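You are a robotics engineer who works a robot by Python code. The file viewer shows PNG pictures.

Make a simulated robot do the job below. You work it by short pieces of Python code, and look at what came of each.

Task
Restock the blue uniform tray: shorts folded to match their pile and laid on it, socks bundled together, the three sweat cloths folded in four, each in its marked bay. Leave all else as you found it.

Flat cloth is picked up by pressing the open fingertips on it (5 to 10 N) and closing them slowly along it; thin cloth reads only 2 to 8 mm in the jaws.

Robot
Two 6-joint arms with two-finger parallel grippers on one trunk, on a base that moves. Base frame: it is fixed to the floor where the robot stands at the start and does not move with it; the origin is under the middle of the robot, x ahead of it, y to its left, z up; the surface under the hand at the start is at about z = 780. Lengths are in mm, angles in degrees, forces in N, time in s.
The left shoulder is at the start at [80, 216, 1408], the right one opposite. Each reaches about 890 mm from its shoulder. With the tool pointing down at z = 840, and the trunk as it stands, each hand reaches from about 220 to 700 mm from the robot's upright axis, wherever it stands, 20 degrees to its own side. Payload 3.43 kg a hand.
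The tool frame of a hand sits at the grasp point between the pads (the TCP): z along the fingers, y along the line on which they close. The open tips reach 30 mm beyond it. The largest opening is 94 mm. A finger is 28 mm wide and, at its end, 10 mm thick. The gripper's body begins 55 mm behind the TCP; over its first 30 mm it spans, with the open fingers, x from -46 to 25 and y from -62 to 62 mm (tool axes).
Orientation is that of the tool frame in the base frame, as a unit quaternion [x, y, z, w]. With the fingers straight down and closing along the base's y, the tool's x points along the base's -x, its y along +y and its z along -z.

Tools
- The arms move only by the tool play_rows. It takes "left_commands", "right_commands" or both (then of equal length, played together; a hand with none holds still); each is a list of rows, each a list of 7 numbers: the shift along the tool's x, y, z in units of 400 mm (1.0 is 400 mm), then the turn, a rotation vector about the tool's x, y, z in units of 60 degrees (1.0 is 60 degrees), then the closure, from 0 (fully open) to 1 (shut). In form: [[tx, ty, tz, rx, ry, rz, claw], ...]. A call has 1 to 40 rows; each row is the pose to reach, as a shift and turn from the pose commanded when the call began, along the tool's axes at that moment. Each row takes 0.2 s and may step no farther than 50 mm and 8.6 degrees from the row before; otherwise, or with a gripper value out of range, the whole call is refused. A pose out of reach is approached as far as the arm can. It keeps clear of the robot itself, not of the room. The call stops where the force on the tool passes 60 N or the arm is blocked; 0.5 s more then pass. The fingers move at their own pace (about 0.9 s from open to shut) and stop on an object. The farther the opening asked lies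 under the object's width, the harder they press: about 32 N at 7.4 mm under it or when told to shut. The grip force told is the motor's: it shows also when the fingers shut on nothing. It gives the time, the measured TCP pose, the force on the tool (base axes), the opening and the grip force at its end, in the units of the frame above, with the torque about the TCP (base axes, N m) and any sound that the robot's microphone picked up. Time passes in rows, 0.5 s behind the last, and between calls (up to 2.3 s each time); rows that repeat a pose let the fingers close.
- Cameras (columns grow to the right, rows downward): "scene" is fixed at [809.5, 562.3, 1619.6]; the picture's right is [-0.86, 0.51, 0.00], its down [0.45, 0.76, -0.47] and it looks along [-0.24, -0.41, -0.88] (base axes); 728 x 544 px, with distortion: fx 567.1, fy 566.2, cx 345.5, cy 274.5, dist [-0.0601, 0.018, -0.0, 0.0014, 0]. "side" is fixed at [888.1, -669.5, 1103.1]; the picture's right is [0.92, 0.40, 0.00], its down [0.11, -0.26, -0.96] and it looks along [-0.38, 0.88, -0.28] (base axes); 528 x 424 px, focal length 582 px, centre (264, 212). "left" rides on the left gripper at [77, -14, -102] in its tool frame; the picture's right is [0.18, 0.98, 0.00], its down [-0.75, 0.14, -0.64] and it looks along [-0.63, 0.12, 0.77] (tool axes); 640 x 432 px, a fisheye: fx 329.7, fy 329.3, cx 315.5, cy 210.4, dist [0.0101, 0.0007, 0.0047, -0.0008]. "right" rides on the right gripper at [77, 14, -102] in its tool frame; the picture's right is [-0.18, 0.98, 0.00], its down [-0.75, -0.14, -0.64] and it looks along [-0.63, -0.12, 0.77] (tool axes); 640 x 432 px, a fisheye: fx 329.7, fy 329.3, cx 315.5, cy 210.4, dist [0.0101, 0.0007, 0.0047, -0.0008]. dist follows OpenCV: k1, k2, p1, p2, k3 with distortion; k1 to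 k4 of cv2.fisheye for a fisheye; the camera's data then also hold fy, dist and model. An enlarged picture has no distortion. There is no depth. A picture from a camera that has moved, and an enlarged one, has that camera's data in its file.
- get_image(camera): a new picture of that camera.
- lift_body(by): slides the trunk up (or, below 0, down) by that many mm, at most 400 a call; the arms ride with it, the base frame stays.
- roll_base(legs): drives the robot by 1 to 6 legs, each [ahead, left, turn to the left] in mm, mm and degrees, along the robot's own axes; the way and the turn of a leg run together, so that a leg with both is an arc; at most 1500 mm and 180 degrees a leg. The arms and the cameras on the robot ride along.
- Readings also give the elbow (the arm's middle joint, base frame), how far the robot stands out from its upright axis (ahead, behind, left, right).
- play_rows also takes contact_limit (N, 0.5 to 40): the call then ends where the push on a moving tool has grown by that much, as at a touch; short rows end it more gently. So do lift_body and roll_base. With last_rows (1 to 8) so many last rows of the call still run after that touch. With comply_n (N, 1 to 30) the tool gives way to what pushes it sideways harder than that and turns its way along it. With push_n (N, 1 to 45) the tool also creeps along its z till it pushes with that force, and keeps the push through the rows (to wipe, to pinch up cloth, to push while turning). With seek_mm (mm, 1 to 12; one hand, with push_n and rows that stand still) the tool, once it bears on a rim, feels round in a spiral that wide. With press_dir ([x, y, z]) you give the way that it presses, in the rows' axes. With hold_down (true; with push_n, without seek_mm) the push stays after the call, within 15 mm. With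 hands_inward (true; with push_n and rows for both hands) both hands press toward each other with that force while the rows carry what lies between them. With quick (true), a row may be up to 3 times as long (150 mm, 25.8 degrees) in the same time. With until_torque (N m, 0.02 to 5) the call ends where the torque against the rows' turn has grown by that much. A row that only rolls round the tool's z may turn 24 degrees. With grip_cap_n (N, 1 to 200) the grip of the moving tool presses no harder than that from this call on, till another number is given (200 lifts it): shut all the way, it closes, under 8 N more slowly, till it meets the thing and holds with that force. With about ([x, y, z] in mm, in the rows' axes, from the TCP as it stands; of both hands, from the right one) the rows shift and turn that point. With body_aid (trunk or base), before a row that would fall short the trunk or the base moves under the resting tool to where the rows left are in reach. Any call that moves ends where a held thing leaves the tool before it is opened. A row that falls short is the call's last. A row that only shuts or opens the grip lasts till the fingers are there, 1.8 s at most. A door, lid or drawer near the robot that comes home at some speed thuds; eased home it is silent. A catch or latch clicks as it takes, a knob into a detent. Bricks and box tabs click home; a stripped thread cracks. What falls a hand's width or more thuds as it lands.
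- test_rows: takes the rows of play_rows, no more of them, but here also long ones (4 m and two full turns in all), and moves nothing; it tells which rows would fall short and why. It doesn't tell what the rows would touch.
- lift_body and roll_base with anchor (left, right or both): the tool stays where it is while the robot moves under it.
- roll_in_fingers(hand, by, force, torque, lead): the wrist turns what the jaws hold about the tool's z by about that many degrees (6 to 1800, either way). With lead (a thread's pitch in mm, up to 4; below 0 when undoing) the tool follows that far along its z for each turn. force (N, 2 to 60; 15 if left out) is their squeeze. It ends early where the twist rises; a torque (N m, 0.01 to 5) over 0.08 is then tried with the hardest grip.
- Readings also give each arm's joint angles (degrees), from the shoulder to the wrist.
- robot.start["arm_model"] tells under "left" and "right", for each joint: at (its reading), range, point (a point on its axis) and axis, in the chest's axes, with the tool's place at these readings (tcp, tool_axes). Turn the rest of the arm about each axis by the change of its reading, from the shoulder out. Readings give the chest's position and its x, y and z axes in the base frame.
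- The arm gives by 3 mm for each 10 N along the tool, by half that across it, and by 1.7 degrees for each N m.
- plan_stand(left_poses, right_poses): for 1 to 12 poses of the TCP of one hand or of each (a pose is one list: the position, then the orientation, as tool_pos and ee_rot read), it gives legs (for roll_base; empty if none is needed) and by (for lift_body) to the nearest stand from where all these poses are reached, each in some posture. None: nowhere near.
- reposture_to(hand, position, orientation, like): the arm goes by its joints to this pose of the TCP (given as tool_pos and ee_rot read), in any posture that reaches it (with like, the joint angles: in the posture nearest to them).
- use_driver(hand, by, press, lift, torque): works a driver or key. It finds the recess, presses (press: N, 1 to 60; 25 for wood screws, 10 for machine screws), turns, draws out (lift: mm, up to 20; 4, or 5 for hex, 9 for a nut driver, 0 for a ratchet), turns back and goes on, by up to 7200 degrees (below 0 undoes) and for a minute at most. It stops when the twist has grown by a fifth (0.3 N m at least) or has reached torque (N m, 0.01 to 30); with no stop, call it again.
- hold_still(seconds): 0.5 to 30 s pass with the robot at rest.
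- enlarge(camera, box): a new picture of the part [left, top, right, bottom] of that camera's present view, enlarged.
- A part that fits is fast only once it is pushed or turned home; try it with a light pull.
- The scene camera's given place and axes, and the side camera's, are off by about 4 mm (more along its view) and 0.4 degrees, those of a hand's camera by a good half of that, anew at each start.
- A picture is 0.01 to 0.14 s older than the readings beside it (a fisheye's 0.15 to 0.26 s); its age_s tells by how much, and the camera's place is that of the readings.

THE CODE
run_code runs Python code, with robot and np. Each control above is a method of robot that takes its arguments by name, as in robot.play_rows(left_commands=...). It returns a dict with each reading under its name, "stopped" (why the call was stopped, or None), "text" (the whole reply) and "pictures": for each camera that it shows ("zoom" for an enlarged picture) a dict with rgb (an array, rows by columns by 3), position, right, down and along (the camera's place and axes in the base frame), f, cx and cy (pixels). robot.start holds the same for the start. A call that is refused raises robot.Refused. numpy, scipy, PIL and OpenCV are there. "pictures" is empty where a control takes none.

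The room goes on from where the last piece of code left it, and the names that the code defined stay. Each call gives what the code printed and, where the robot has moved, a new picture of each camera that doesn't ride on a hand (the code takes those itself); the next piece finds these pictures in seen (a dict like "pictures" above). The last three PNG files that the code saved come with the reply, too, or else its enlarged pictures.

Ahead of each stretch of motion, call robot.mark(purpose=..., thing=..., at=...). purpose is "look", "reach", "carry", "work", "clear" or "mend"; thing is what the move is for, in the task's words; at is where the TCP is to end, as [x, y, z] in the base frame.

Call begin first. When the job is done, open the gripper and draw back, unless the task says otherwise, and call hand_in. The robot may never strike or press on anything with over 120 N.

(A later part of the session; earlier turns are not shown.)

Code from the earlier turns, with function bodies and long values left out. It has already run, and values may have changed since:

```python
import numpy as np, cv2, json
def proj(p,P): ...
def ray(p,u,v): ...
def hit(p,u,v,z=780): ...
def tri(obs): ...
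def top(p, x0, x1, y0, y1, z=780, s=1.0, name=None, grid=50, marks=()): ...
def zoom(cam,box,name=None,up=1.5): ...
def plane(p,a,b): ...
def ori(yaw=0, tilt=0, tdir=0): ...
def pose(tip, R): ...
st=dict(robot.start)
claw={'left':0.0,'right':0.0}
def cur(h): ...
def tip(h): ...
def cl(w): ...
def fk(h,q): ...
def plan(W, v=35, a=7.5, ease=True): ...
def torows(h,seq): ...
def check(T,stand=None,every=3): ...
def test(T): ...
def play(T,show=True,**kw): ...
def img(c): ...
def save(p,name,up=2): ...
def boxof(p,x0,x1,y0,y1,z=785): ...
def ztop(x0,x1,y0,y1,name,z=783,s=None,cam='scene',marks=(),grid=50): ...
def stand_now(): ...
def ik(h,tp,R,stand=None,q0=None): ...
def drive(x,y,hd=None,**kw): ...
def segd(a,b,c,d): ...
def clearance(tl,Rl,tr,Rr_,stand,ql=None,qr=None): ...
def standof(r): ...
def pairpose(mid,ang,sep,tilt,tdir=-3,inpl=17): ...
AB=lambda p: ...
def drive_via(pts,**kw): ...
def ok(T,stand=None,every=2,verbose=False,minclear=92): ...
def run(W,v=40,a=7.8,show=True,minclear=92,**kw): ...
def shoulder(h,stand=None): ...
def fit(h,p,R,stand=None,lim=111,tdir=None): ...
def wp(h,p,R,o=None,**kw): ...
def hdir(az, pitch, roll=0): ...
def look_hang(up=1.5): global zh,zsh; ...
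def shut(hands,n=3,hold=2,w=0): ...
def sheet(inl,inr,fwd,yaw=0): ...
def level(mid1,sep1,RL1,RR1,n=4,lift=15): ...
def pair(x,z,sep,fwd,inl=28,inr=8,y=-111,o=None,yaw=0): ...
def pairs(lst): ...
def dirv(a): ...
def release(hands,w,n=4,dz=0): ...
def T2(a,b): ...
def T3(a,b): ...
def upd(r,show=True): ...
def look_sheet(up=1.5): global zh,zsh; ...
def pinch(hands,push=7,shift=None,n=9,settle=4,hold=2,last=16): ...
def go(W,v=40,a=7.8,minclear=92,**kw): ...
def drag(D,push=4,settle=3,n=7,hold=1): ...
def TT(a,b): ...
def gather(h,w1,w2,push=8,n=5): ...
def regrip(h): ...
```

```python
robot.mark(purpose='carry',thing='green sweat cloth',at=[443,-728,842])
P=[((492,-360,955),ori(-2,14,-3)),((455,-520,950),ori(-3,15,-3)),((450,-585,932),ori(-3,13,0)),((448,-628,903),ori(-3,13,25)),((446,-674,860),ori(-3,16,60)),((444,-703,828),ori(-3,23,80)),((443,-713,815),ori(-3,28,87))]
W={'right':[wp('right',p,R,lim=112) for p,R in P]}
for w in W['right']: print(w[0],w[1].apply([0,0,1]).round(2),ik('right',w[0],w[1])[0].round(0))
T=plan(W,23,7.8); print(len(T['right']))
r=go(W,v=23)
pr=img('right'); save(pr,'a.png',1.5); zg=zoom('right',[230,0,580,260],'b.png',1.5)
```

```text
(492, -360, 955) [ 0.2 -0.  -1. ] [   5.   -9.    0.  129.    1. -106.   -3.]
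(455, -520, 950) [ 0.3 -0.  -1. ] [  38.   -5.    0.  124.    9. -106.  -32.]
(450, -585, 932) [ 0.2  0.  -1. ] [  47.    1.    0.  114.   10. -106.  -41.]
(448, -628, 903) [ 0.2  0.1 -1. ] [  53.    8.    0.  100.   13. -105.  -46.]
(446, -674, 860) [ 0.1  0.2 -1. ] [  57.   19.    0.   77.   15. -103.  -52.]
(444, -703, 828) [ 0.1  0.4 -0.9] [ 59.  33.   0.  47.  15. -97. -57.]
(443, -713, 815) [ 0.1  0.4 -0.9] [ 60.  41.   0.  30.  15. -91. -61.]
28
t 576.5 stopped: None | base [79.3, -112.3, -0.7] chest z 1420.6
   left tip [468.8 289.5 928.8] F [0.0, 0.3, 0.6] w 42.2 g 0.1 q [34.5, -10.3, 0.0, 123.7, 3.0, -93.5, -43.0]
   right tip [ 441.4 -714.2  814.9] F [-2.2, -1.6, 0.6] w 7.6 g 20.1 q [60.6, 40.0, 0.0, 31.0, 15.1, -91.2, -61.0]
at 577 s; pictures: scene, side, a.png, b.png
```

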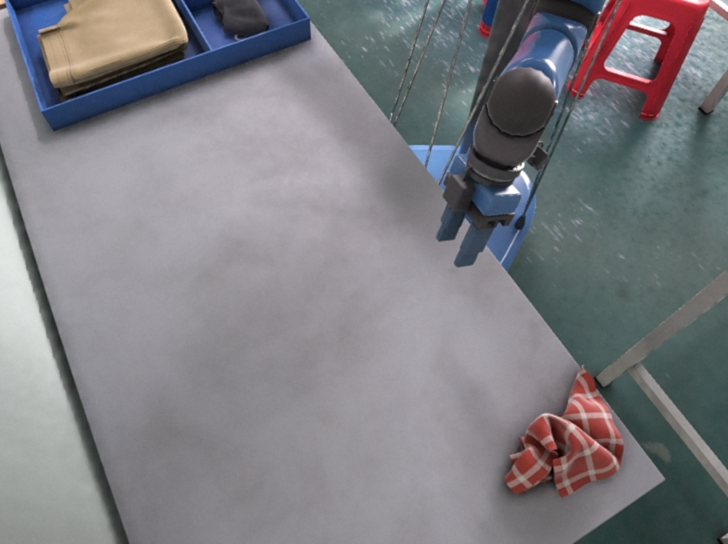

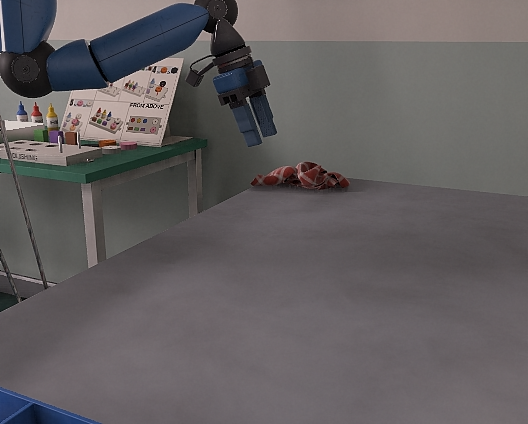

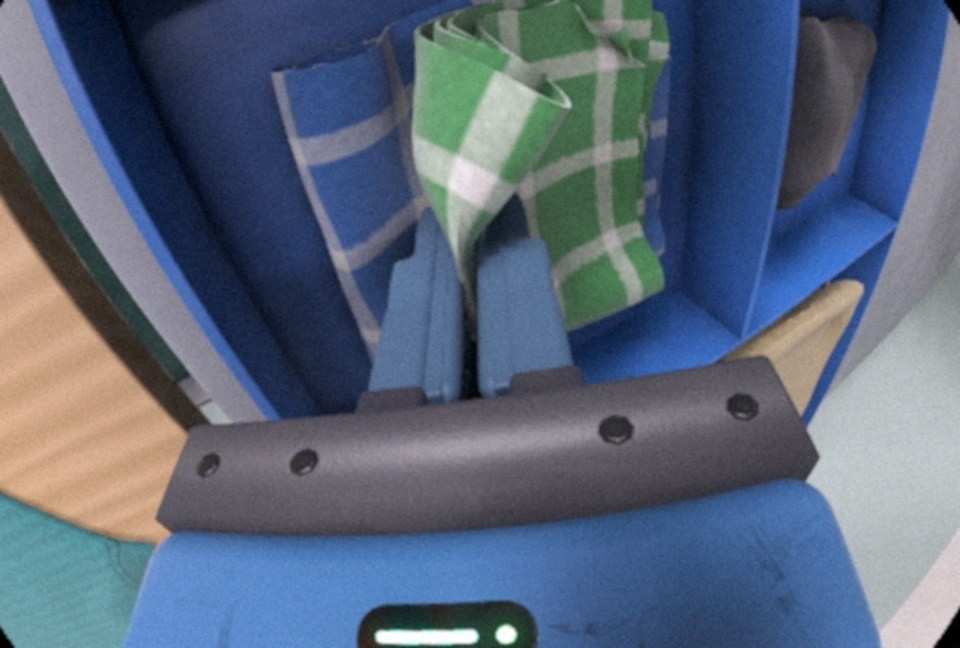

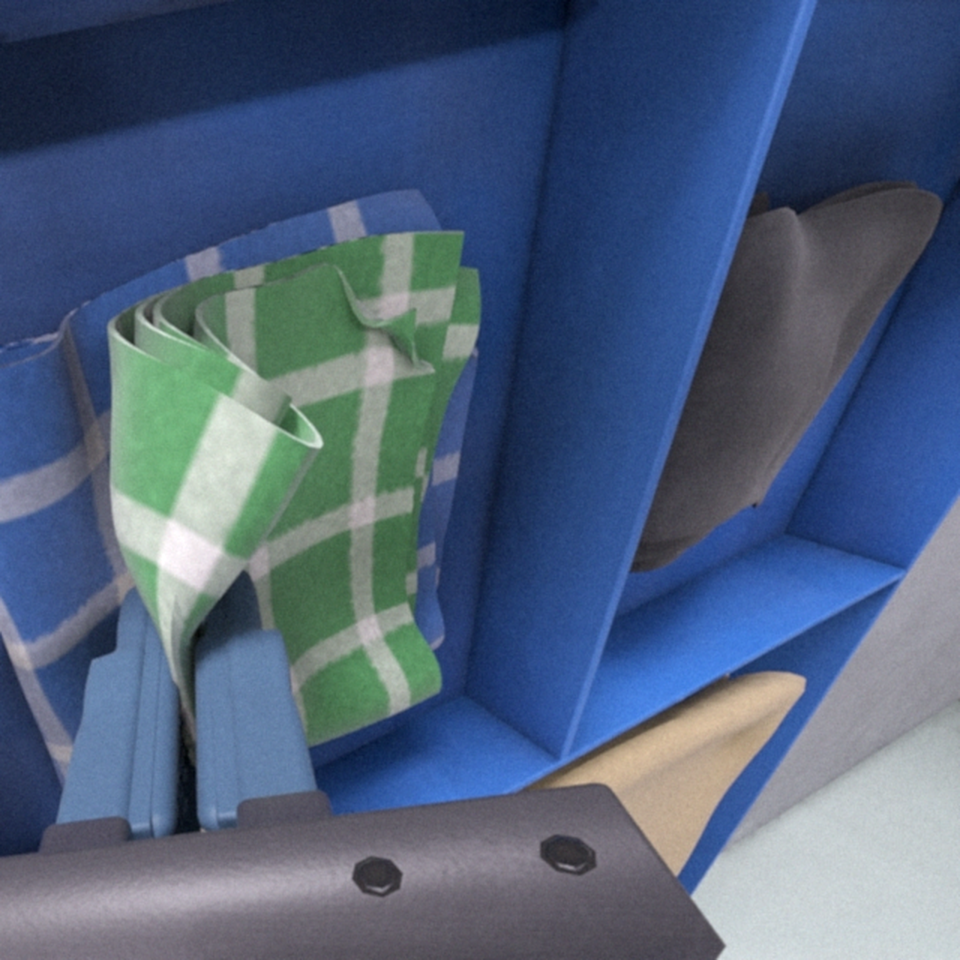

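```python
robot.mark(purpose='clear',thing='green sweat cloth',at=[500,-680,955])
r=release(['right'],26,3,1)
P=[((442,-730,829),ori(-3,24,87)),((442,-749,846),ori(-3,14,87)),((450,-750,880),ori(-3,8,60)),((500,-685,925),ori(-3,6,-20))]
r=go({'right':[wp('right',p,R,lim=112) for p,R in P]},v=24)
pr=img('right'); save(pr,'a.png',1.5); top(pr,330,580,-810,-560,z=807,s=3.6,name='b.png',grid=50)
```

```text
t 580.3 stopped: None | base [79.3, -112.3, -0.7] chest z 1420.6
   left tip [468.7 290.  928.7] F [0.9, 0.7, -0.4] w 42.2 g 0.0 q [34.5, -10.4, 0.0, 123.7, 3.0, -93.5, -42.9]
   right tip [ 500.3 -685.3  924.9] F [-0.1, -0.7, 0.2] w 25.6 g 0.1 q [47.0, 19.7, 0.0, 89.0, 2.9, -103.5, -44.0]
at 580 s; pictures: scene, side, a.png, b.png
```

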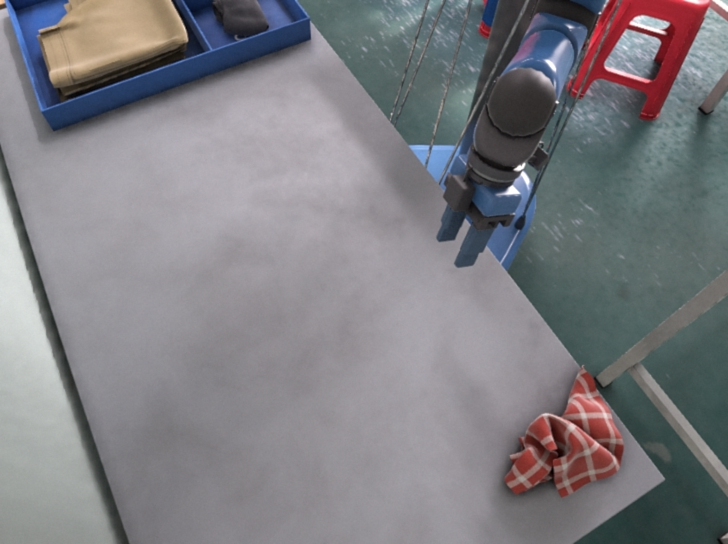

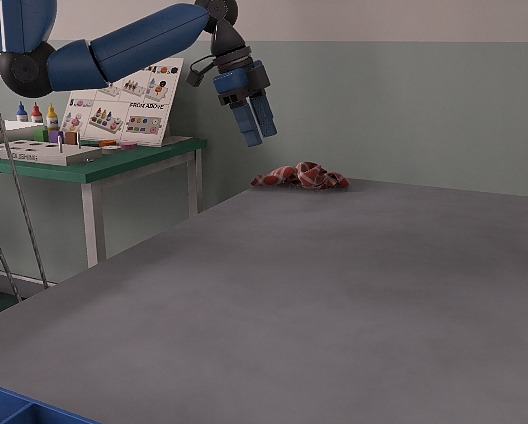

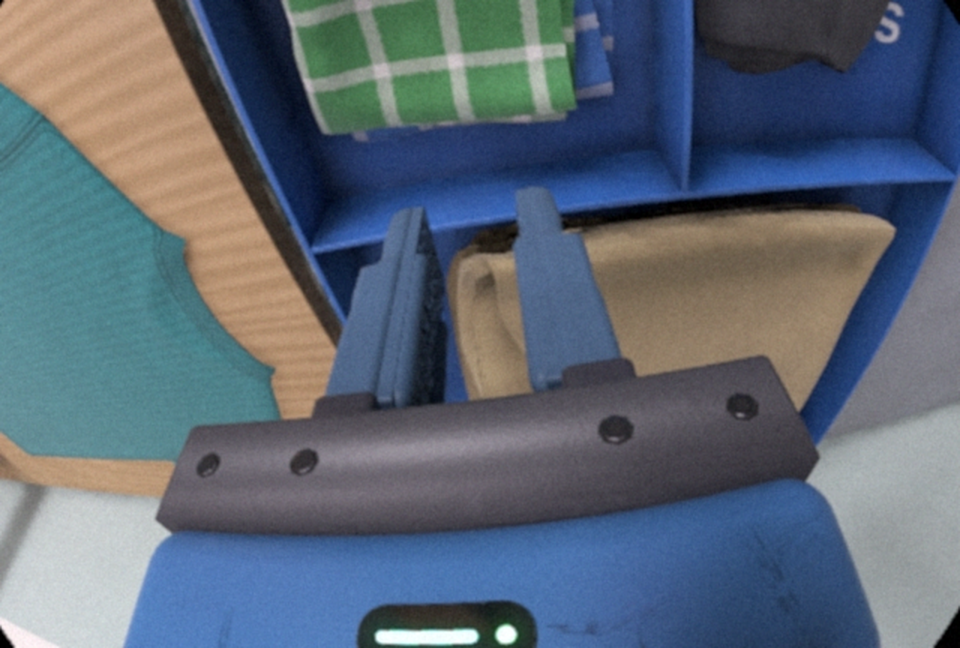

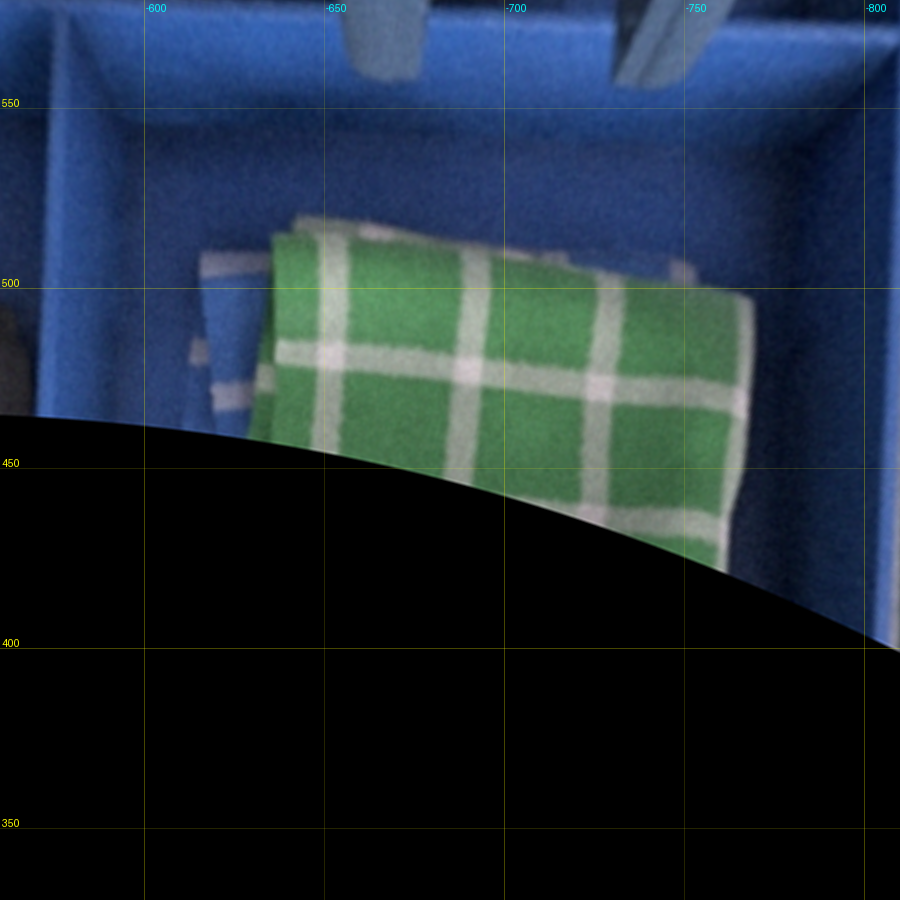

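```python
zg=zoom('right',[120,0,470,12],'a.png',1.4)
top(zg,330,580,-810,-560,z=807,s=3.6,name='b.png',grid=50)
```

```text
at 580 s; pictures: a.png, b.png
```

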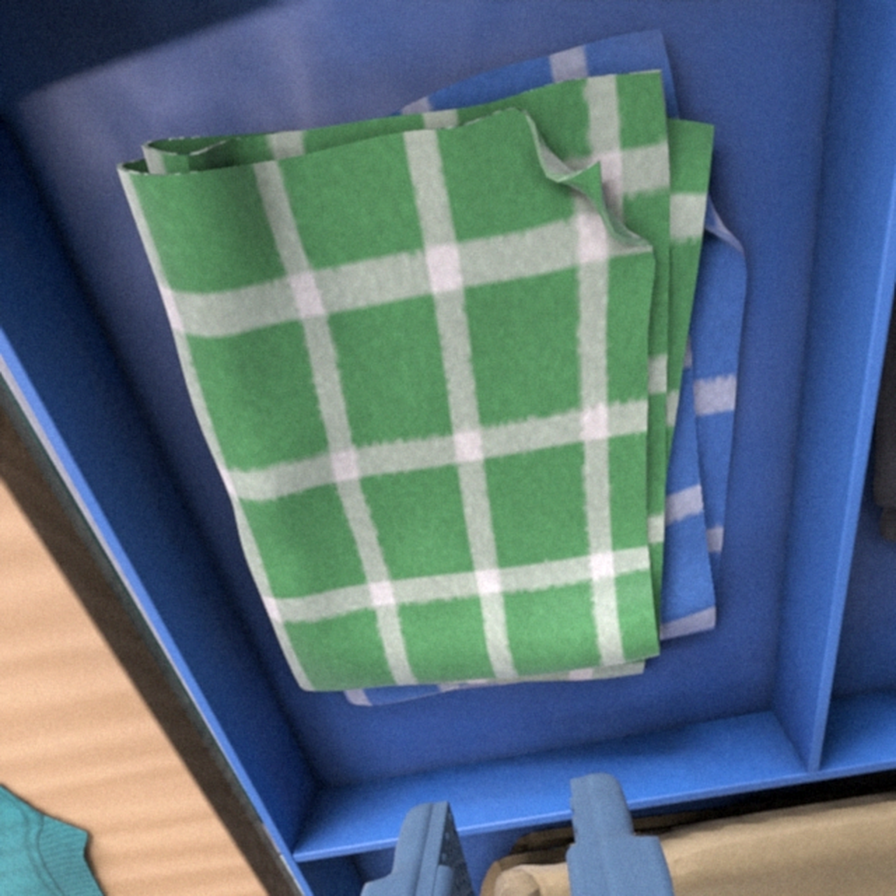

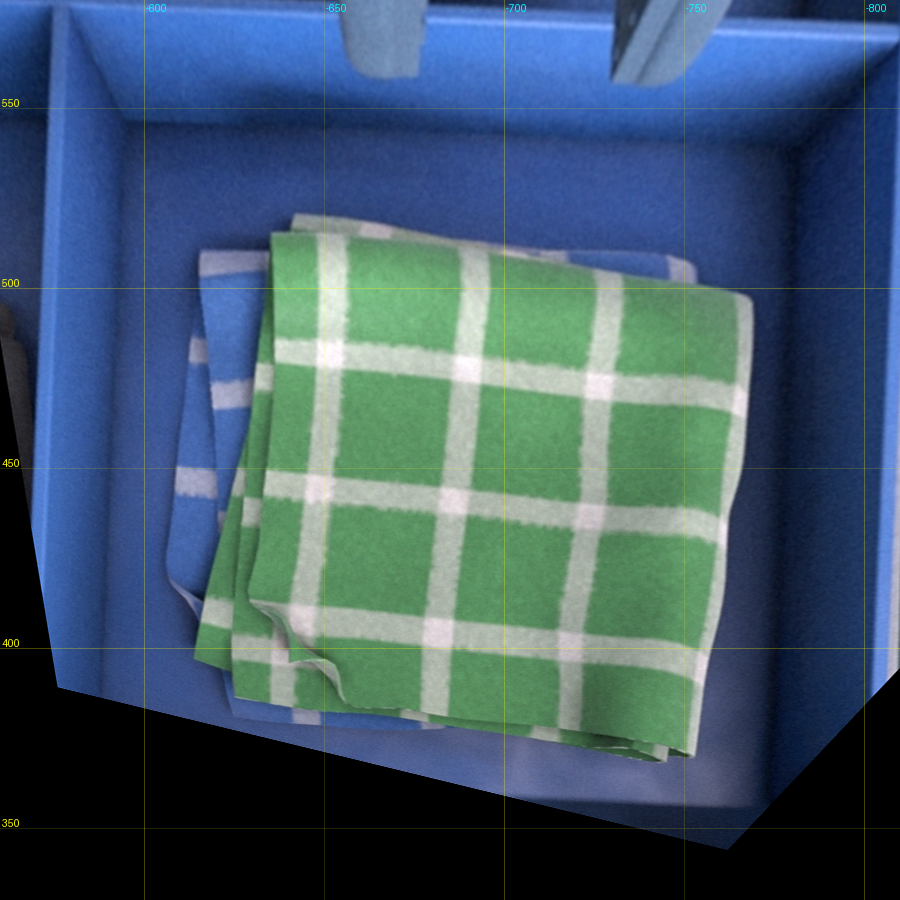

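```python
robot.mark(purpose='work',thing='green sweat cloth',at=[392,-636,835])
P=[((455,-675,880),ori(22,4,-30),8),((416,-661,822),ori(43),0),((408,-652,807),ori(43),0),((393,-637,805),ori(43),0)]
r=go({'right':[wp('right',p,R,o,lim=112) for p,R,o in P]},v=24,show=False)
print(tip('right'),st['right_ft_force'])
p,R=cur('right'); r=play({'right':[(p,R,1.0)]*4},push_n=3)
pr=img('right'); save(pr,'a.png',1.5)
```

```text
[ 392.7 -635.9  804.8] [0.5, -0.4, 0.6]
t 583.6 stopped: None | base [79.3, -112.3, -0.7] chest z 1420.6
   left tip [468.7 290.  928.7] F [1.1, 1.0, 0.5] w 42.2 g 0.1 q [34.5, -10.3, 0.0, 123.7, 3.0, -93.5, -42.9]
   right tip [ 392.8 -636.   802.7] F [-0.2, 0.0, 0.9] w 0.0 g 21.9 q [52.3, 4.4, 0.0, 87.9, 0.1, -92.2, -96.0]
at 584 s; pictures: scene, side, a.png
```

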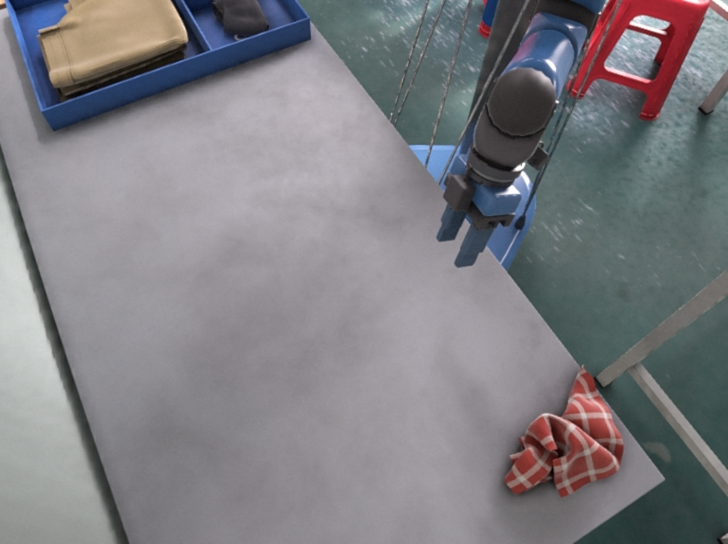

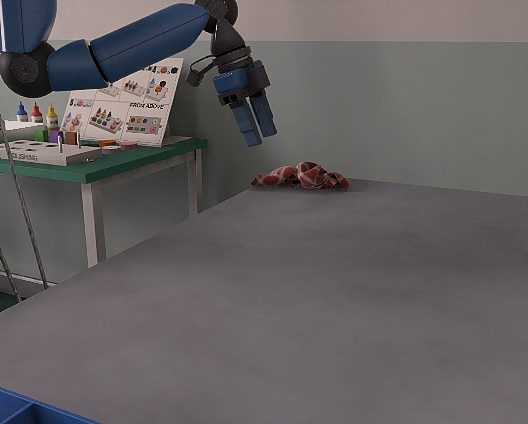

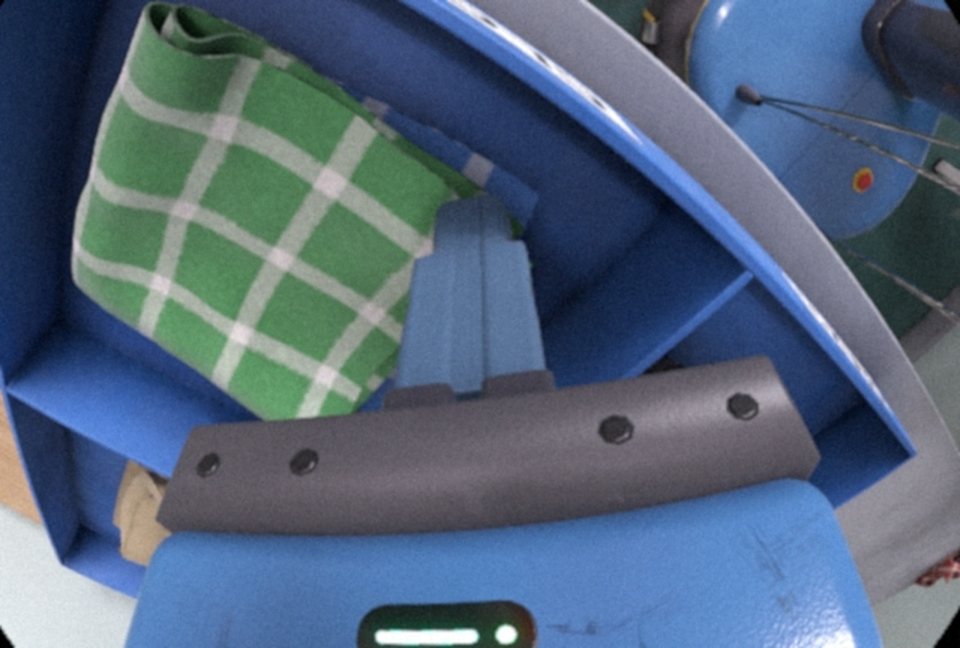

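```python
p,R=cur('right'); r=play({'right':[(p+[0,0,-1.5],R,1.0),(p+[0,0,-3],R,1.0),(p+[0,0,-4],R,1.0),(p+[0,0,-4],R,1.0)]})
robot.mark(purpose='reach',thing='red sweat cloth',at=[448,535,920])
W={'right':[wp('right',(393,-636,835),ori(43),0),wp('right',(410,-640,890),ori(50,4,-30),14),wp('right',(450,-620,930),ori(62,8,-30),30)],
   'left':[wp('left',(466,335,928),ori(2,19,32),42),wp('left',(460,440,918),ori(32,17,50),40),wp('left',(455,545,892),ori(66,15,60),36)]}
r=go(W,v=42)
zg=zoom('right',[120,0,470,100],'a.png',1.3)
pl=img('left'); save(pl,'b.png',1.5); zl2=zoom('left',[190,0,440,160],'c.png',1.6)
```

```text
t 584.5 stopped: None | base [79.3, -112.3, -0.7] chest z 1420.6
   left tip [468.7 290.  928.7] F [1.1, 1.1, 0.5] w 42.2 g 0.0 q [34.5, -10.3, 0.0, 123.7, 3.0, -93.5, -42.9]
   right tip [ 392.8 -636.5  798.3] F [0.1, -0.8, 0.7] w 0.0 g 21.9 q [52.3, 4.5, 0.0, 87.0, 0.1, -91.4, -96.0]
t 587.2 stopped: None | base [79.3, -112.3, -0.7] chest z 1420.6
   left tip [455.1 544.2 890.9] F [-0.2, 0.3, 0.4] w 36.2 g 0.0 q [57.1, 18.7, 0.0, 83.1, -0.7, -87.1, 9.3]
   right tip [ 450.  -620.   929.8] F [-1.9, -0.9, 0.1] w 28.8 g 0.1 q [45.7, 6.0, 0.0, 108.6, 2.4, -107.1, -107.6]
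at 587 s; pictures: scene, side, a.png, b.png, c.png
```

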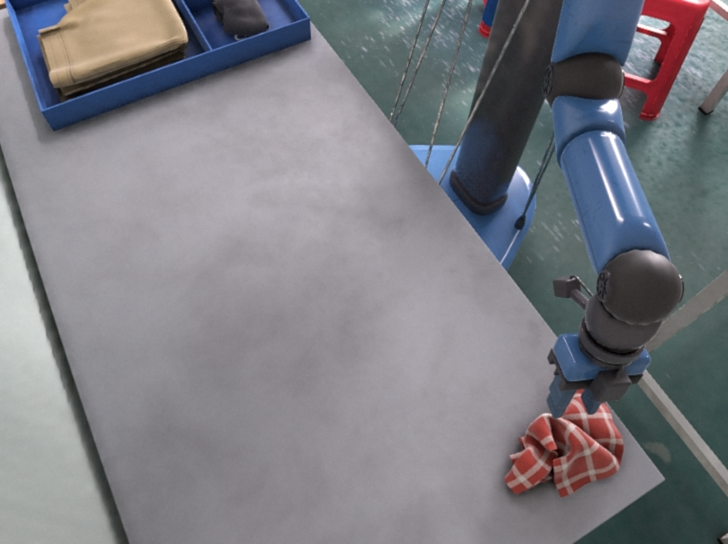

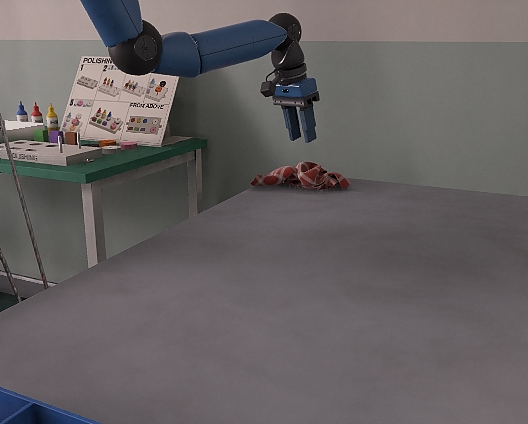

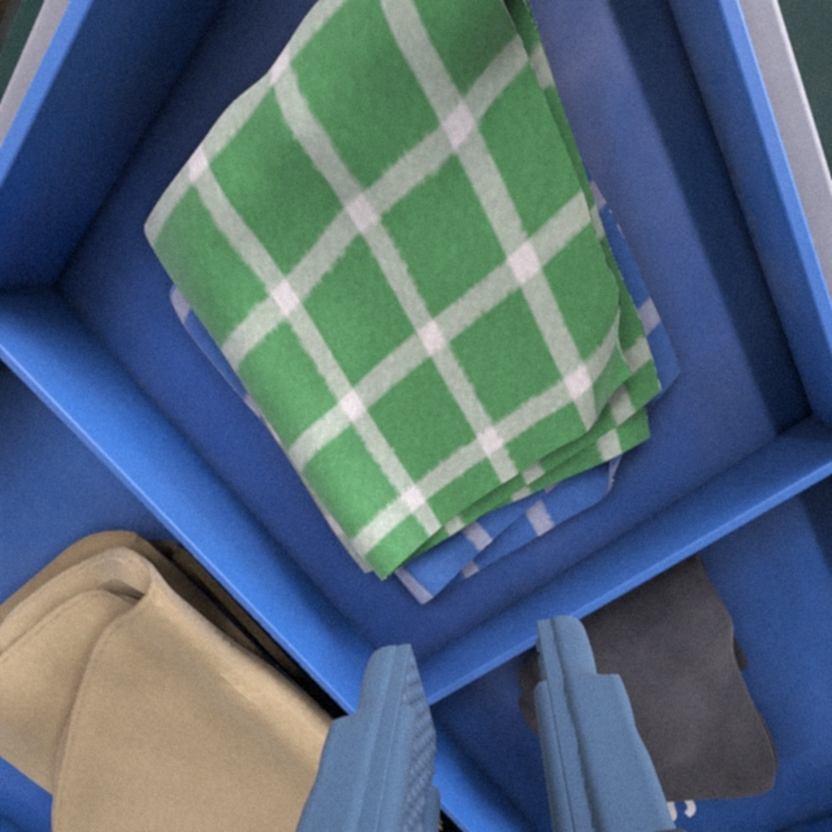

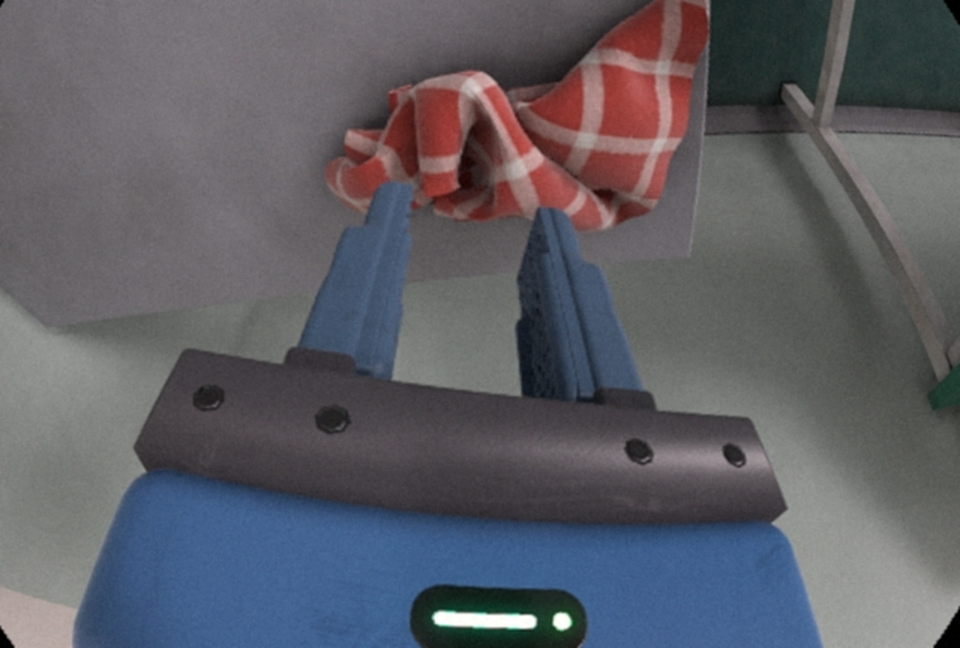

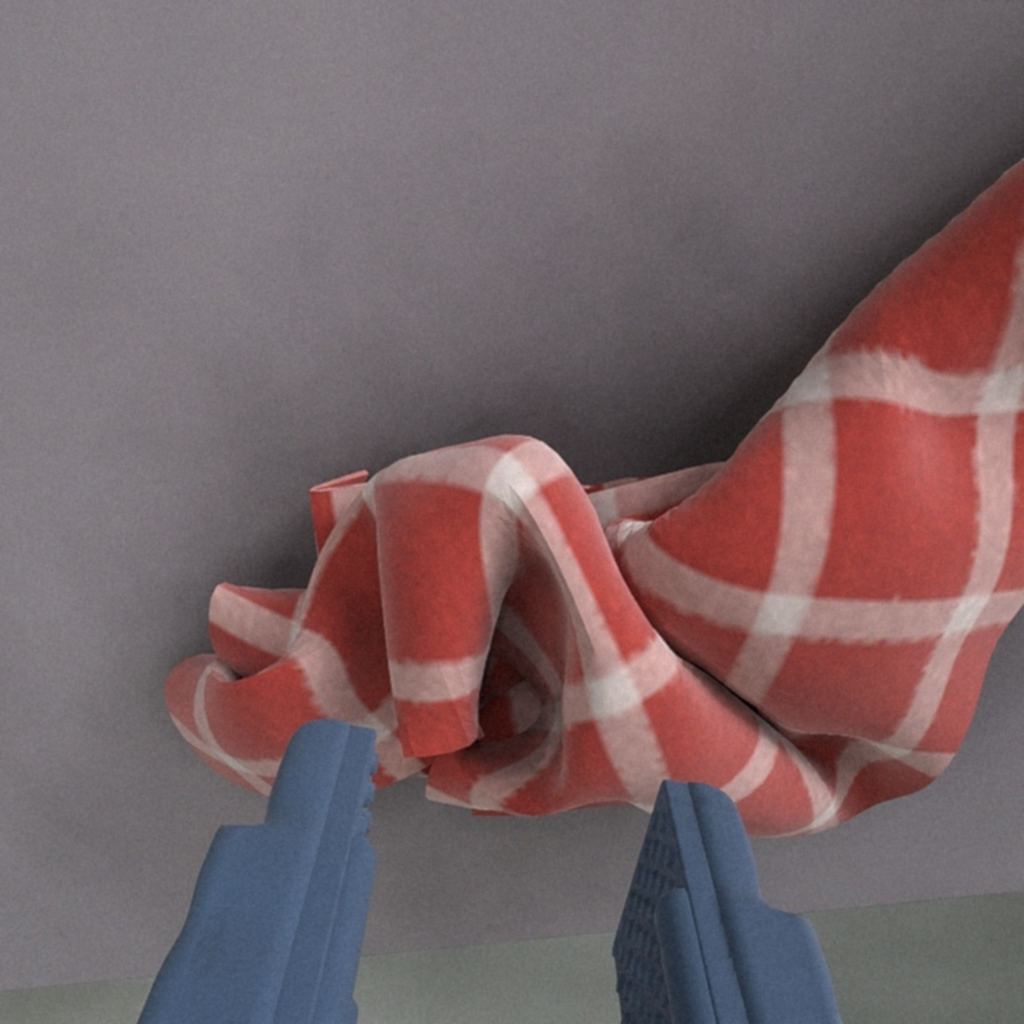

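```python
zc=zoom('scene',[490,350,650,510],'a.png',1.8); zs=zoom('side',[240,140,360,210],'b.png',2.2)
def T3(l,c,s=None):
    L=[(zl2,l[0]/1.6,l[1]/1.6),(zc,c[0]/1.8,c[1]/1.8)]+([(zs,s[0]/2.2,s[1]/2.2)] if s else [])
    P,e=tri(L); return P.round(1),np.round(e,1)
print('tip +x corner',T3((405,757),(527,603)))
print('tip -x corner',T3((480,735),(570,596)))
print('stripe on cone',T3((435,682),(508,540)))
print('apex crossing',T3((510,482),(500,390)))
print('main ridge crossing',T3((615,692),(655,470)))
print('valley +x crossing',T3((385,715),(472,678)))
print('base +x',T3((375,490),(392,493)))
```

```text
tip +x corner (array([490.6, 574.3, 829. ]), array([1.3, 1.3]))
tip -x corner (array([477.3, 578.3, 820.3]), array([1.5, 1.5]))
stripe on cone (array([482. , 561.8, 823. ]), array([2.2, 2.2]))
apex crossing (array([458.8, 532.2, 815.6]), array([0.6, 0.6]))
main ridge crossing (array([446.5, 565.6, 831.5]), array([0.7, 0.7]))
valley +x crossing (array([502.1, 581.9, 803.1]), array([1.9, 1.9]))
base +x (array([488.8, 537.9, 795.5]), array([1., 1.]))
at 587 s; pictures: a.png, b.png
```

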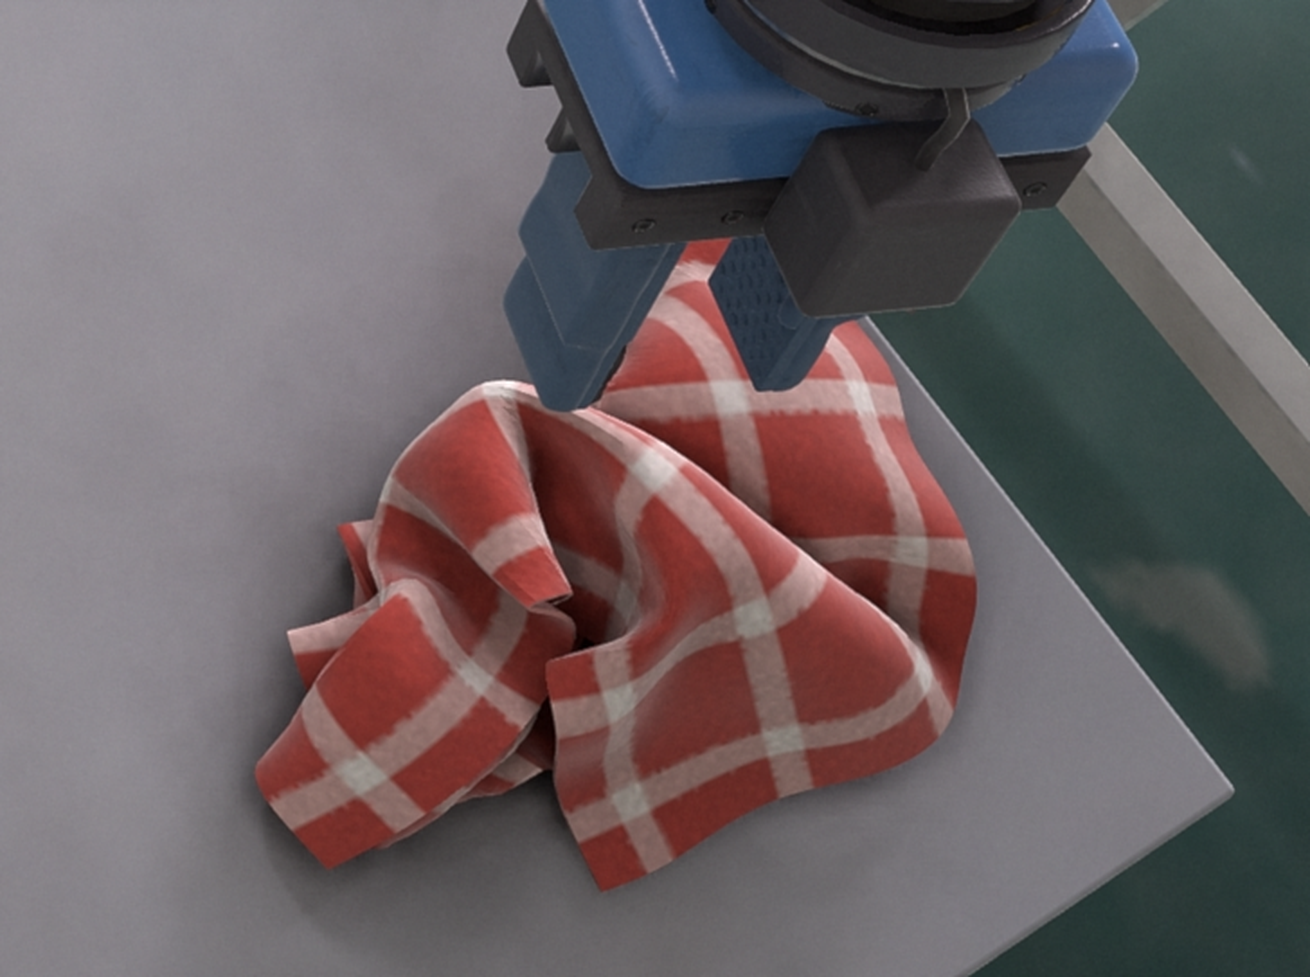

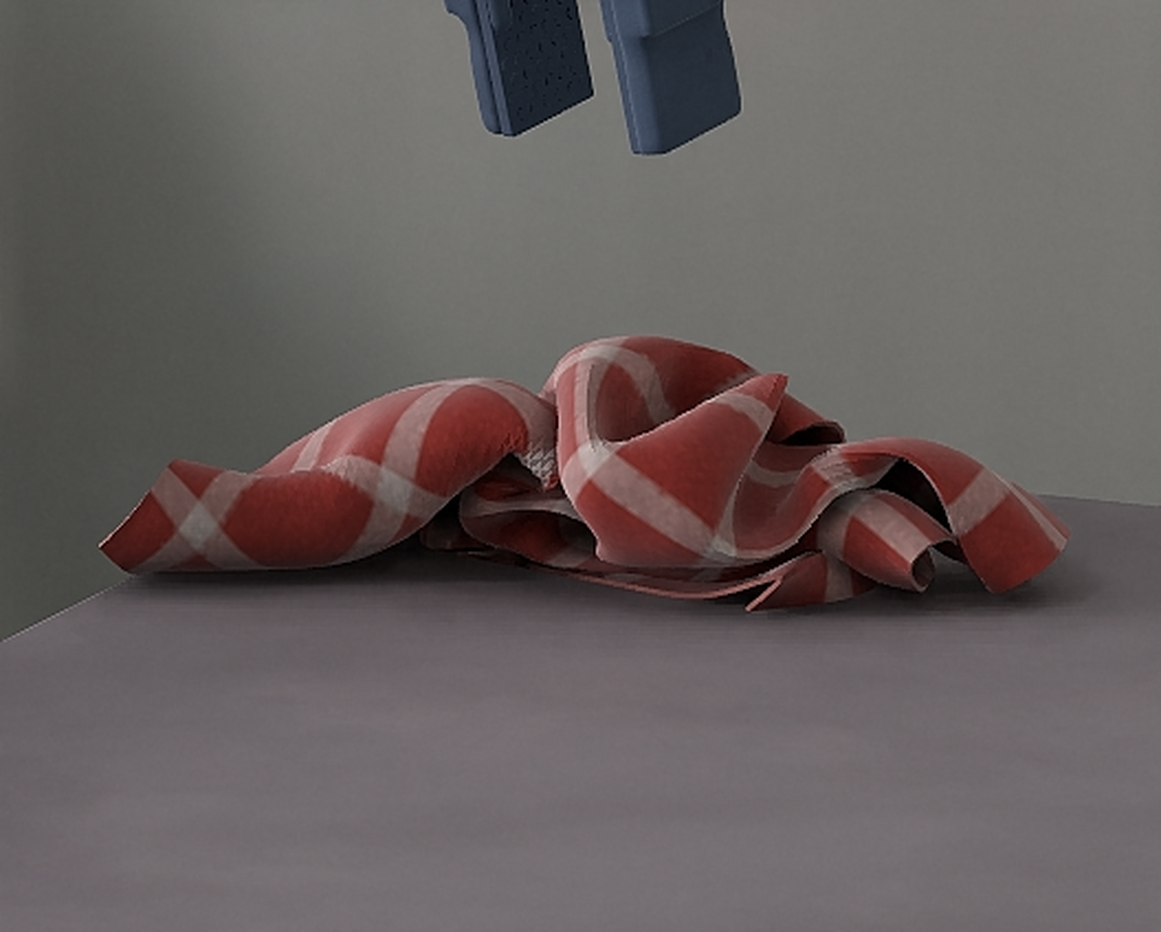

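```python
robot.mark(purpose='reach',thing='red sweat cloth',at=[471,549,833])
Rg=ori(62,15,62)
W={'left':[((465,546,850),Rg,27),((475,556,804),Rg,27)],
   'right':[wp('right',(460,-545,945),ori(68,14,-20),36),wp('right',(475,-450,945),ori(76,14,-10),40)]}
r=go(W,v=26,show=False)
print(st['left_ft_force'],tip('left'))
p,R=cur('left'); r=play({'left':[(p,R,cl(15))]+[(p,R,1.0)]*3})
zoom('left',[190,0,440,200],'c.png',1.3); zs=zoom('side',[240,120,360,210],'b.png',1.6)
```

```text
[0.9, 0.9, 2.4] [474.4 556.3 803.9]
t 591.4 stopped: None | base [79.3, -112.3, -0.7] chest z 1420.6
   left tip [475.  556.6 804.4] F [1.7, 1.9, 0.0] w 2.6 g 32.3 q [55.5, 23.6, 0.0, 60.1, -2.3, -68.8, 7.6]
   right tip [ 476.  -450.1  944.5] F [-1.0, -0.8, -0.3] w 39.8 g 0.1 q [22.2, -8.6, 0.0, 126.4, 2.9, -103.9, -97.3]
at 591 s; pictures: scene, side, c.png, b.png
```

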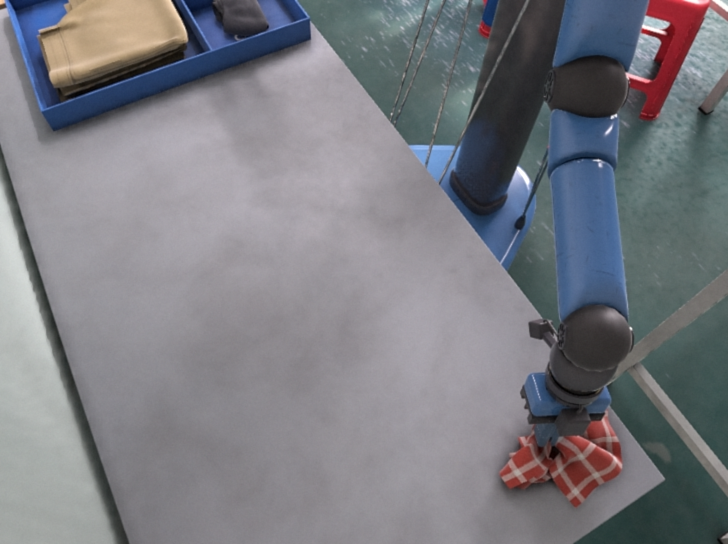

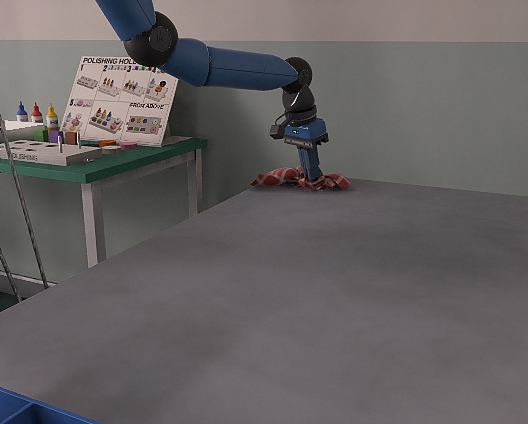

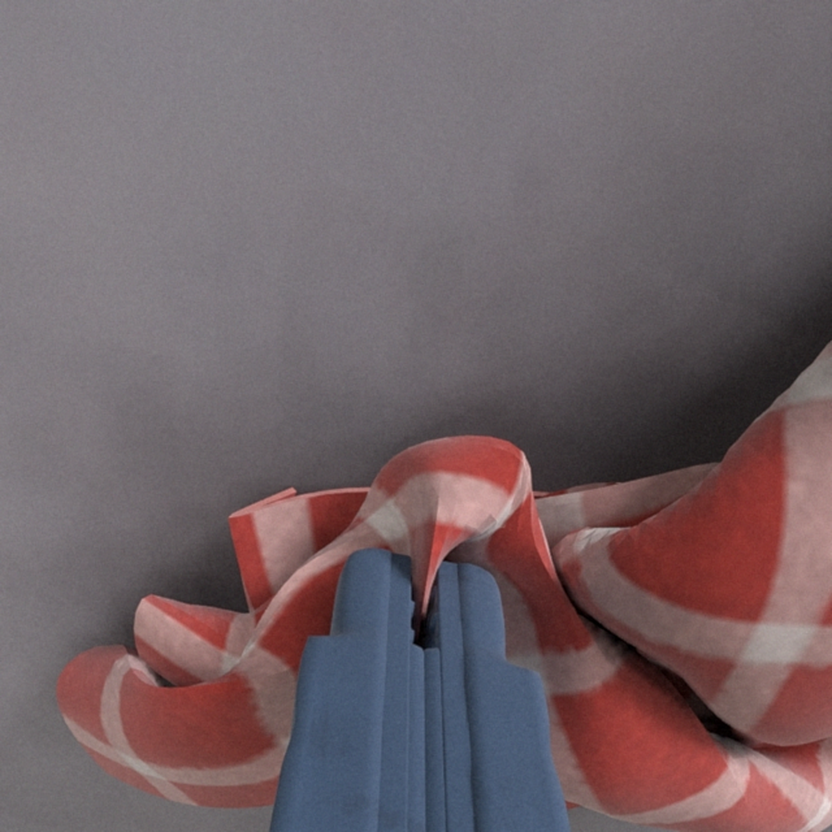

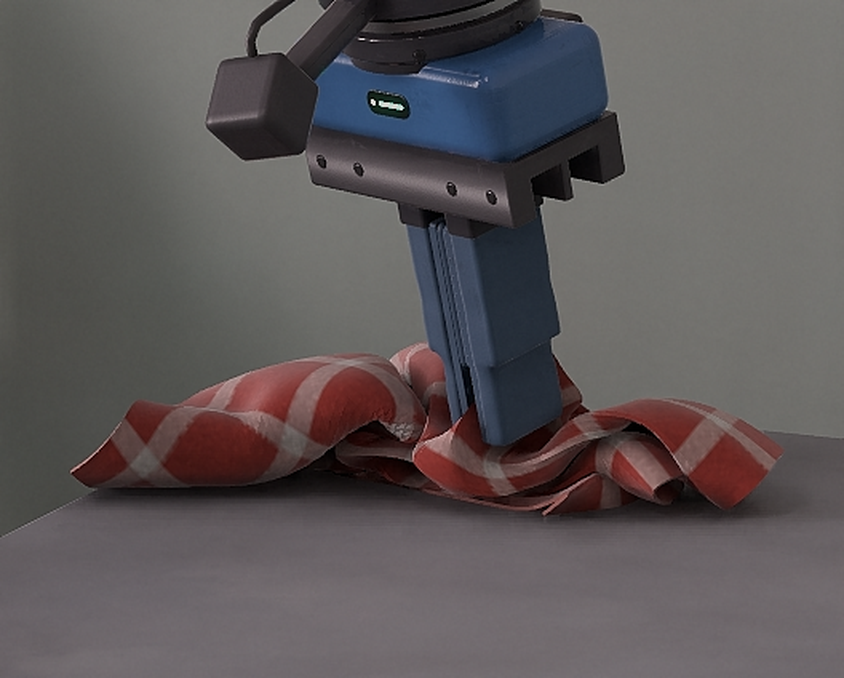

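```python
robot.mark(purpose='carry',thing='red sweat cloth',at=[478,-70,1118])
r=robot.lift_body(by=81); upd(r,False)
W={'left':[wp('left',(485,515,990),ori(56,17,55)),wp('left',(495,400,1080),ori(40,21,40)),wp('left',(495,170,1092),ori(18,25,10)),wp('left',(490,-70,1092),ori(0,25,-5))],
   'right':[wp('right',(476,-445,1020),ori(77,14,-10),40),wp('right',(478,-435,1005),ori(80,14,-10),40),wp('right',(480,-415,980),ori(85,12,-5),42),wp('right',(482,-390,950),ori(90,8,0),42)]}
r=go(W,v=36)
zs=zoom('side',[20,30,340,400],'b.png',2); zc=zoom('scene',[200,0,400,190],'c.png',1.5); pl=img('left'); save(pl,'a.png',1.4)
```

```text
t 598.1 stopped: None | base [79.3, -112.3, -0.7] chest z 1502.0
   left tip [ 491.6  -70.  1093.4] F [1.4, 3.9, 0.1] w 2.6 g 31.9 q [-35.1, -4.7, 0.0, 133.1, -13.2, -106.0, 30.0]
   right tip [ 481.4 -390.4  950.9] F [-0.5, -1.1, 0.6] w 42.8 g 0.1 q [11.3, -9.4, 0.0, 114.1, 1.9, -96.9, -101.6]
at 601 s; pictures: scene, side, b.png, c.png, a.png
```

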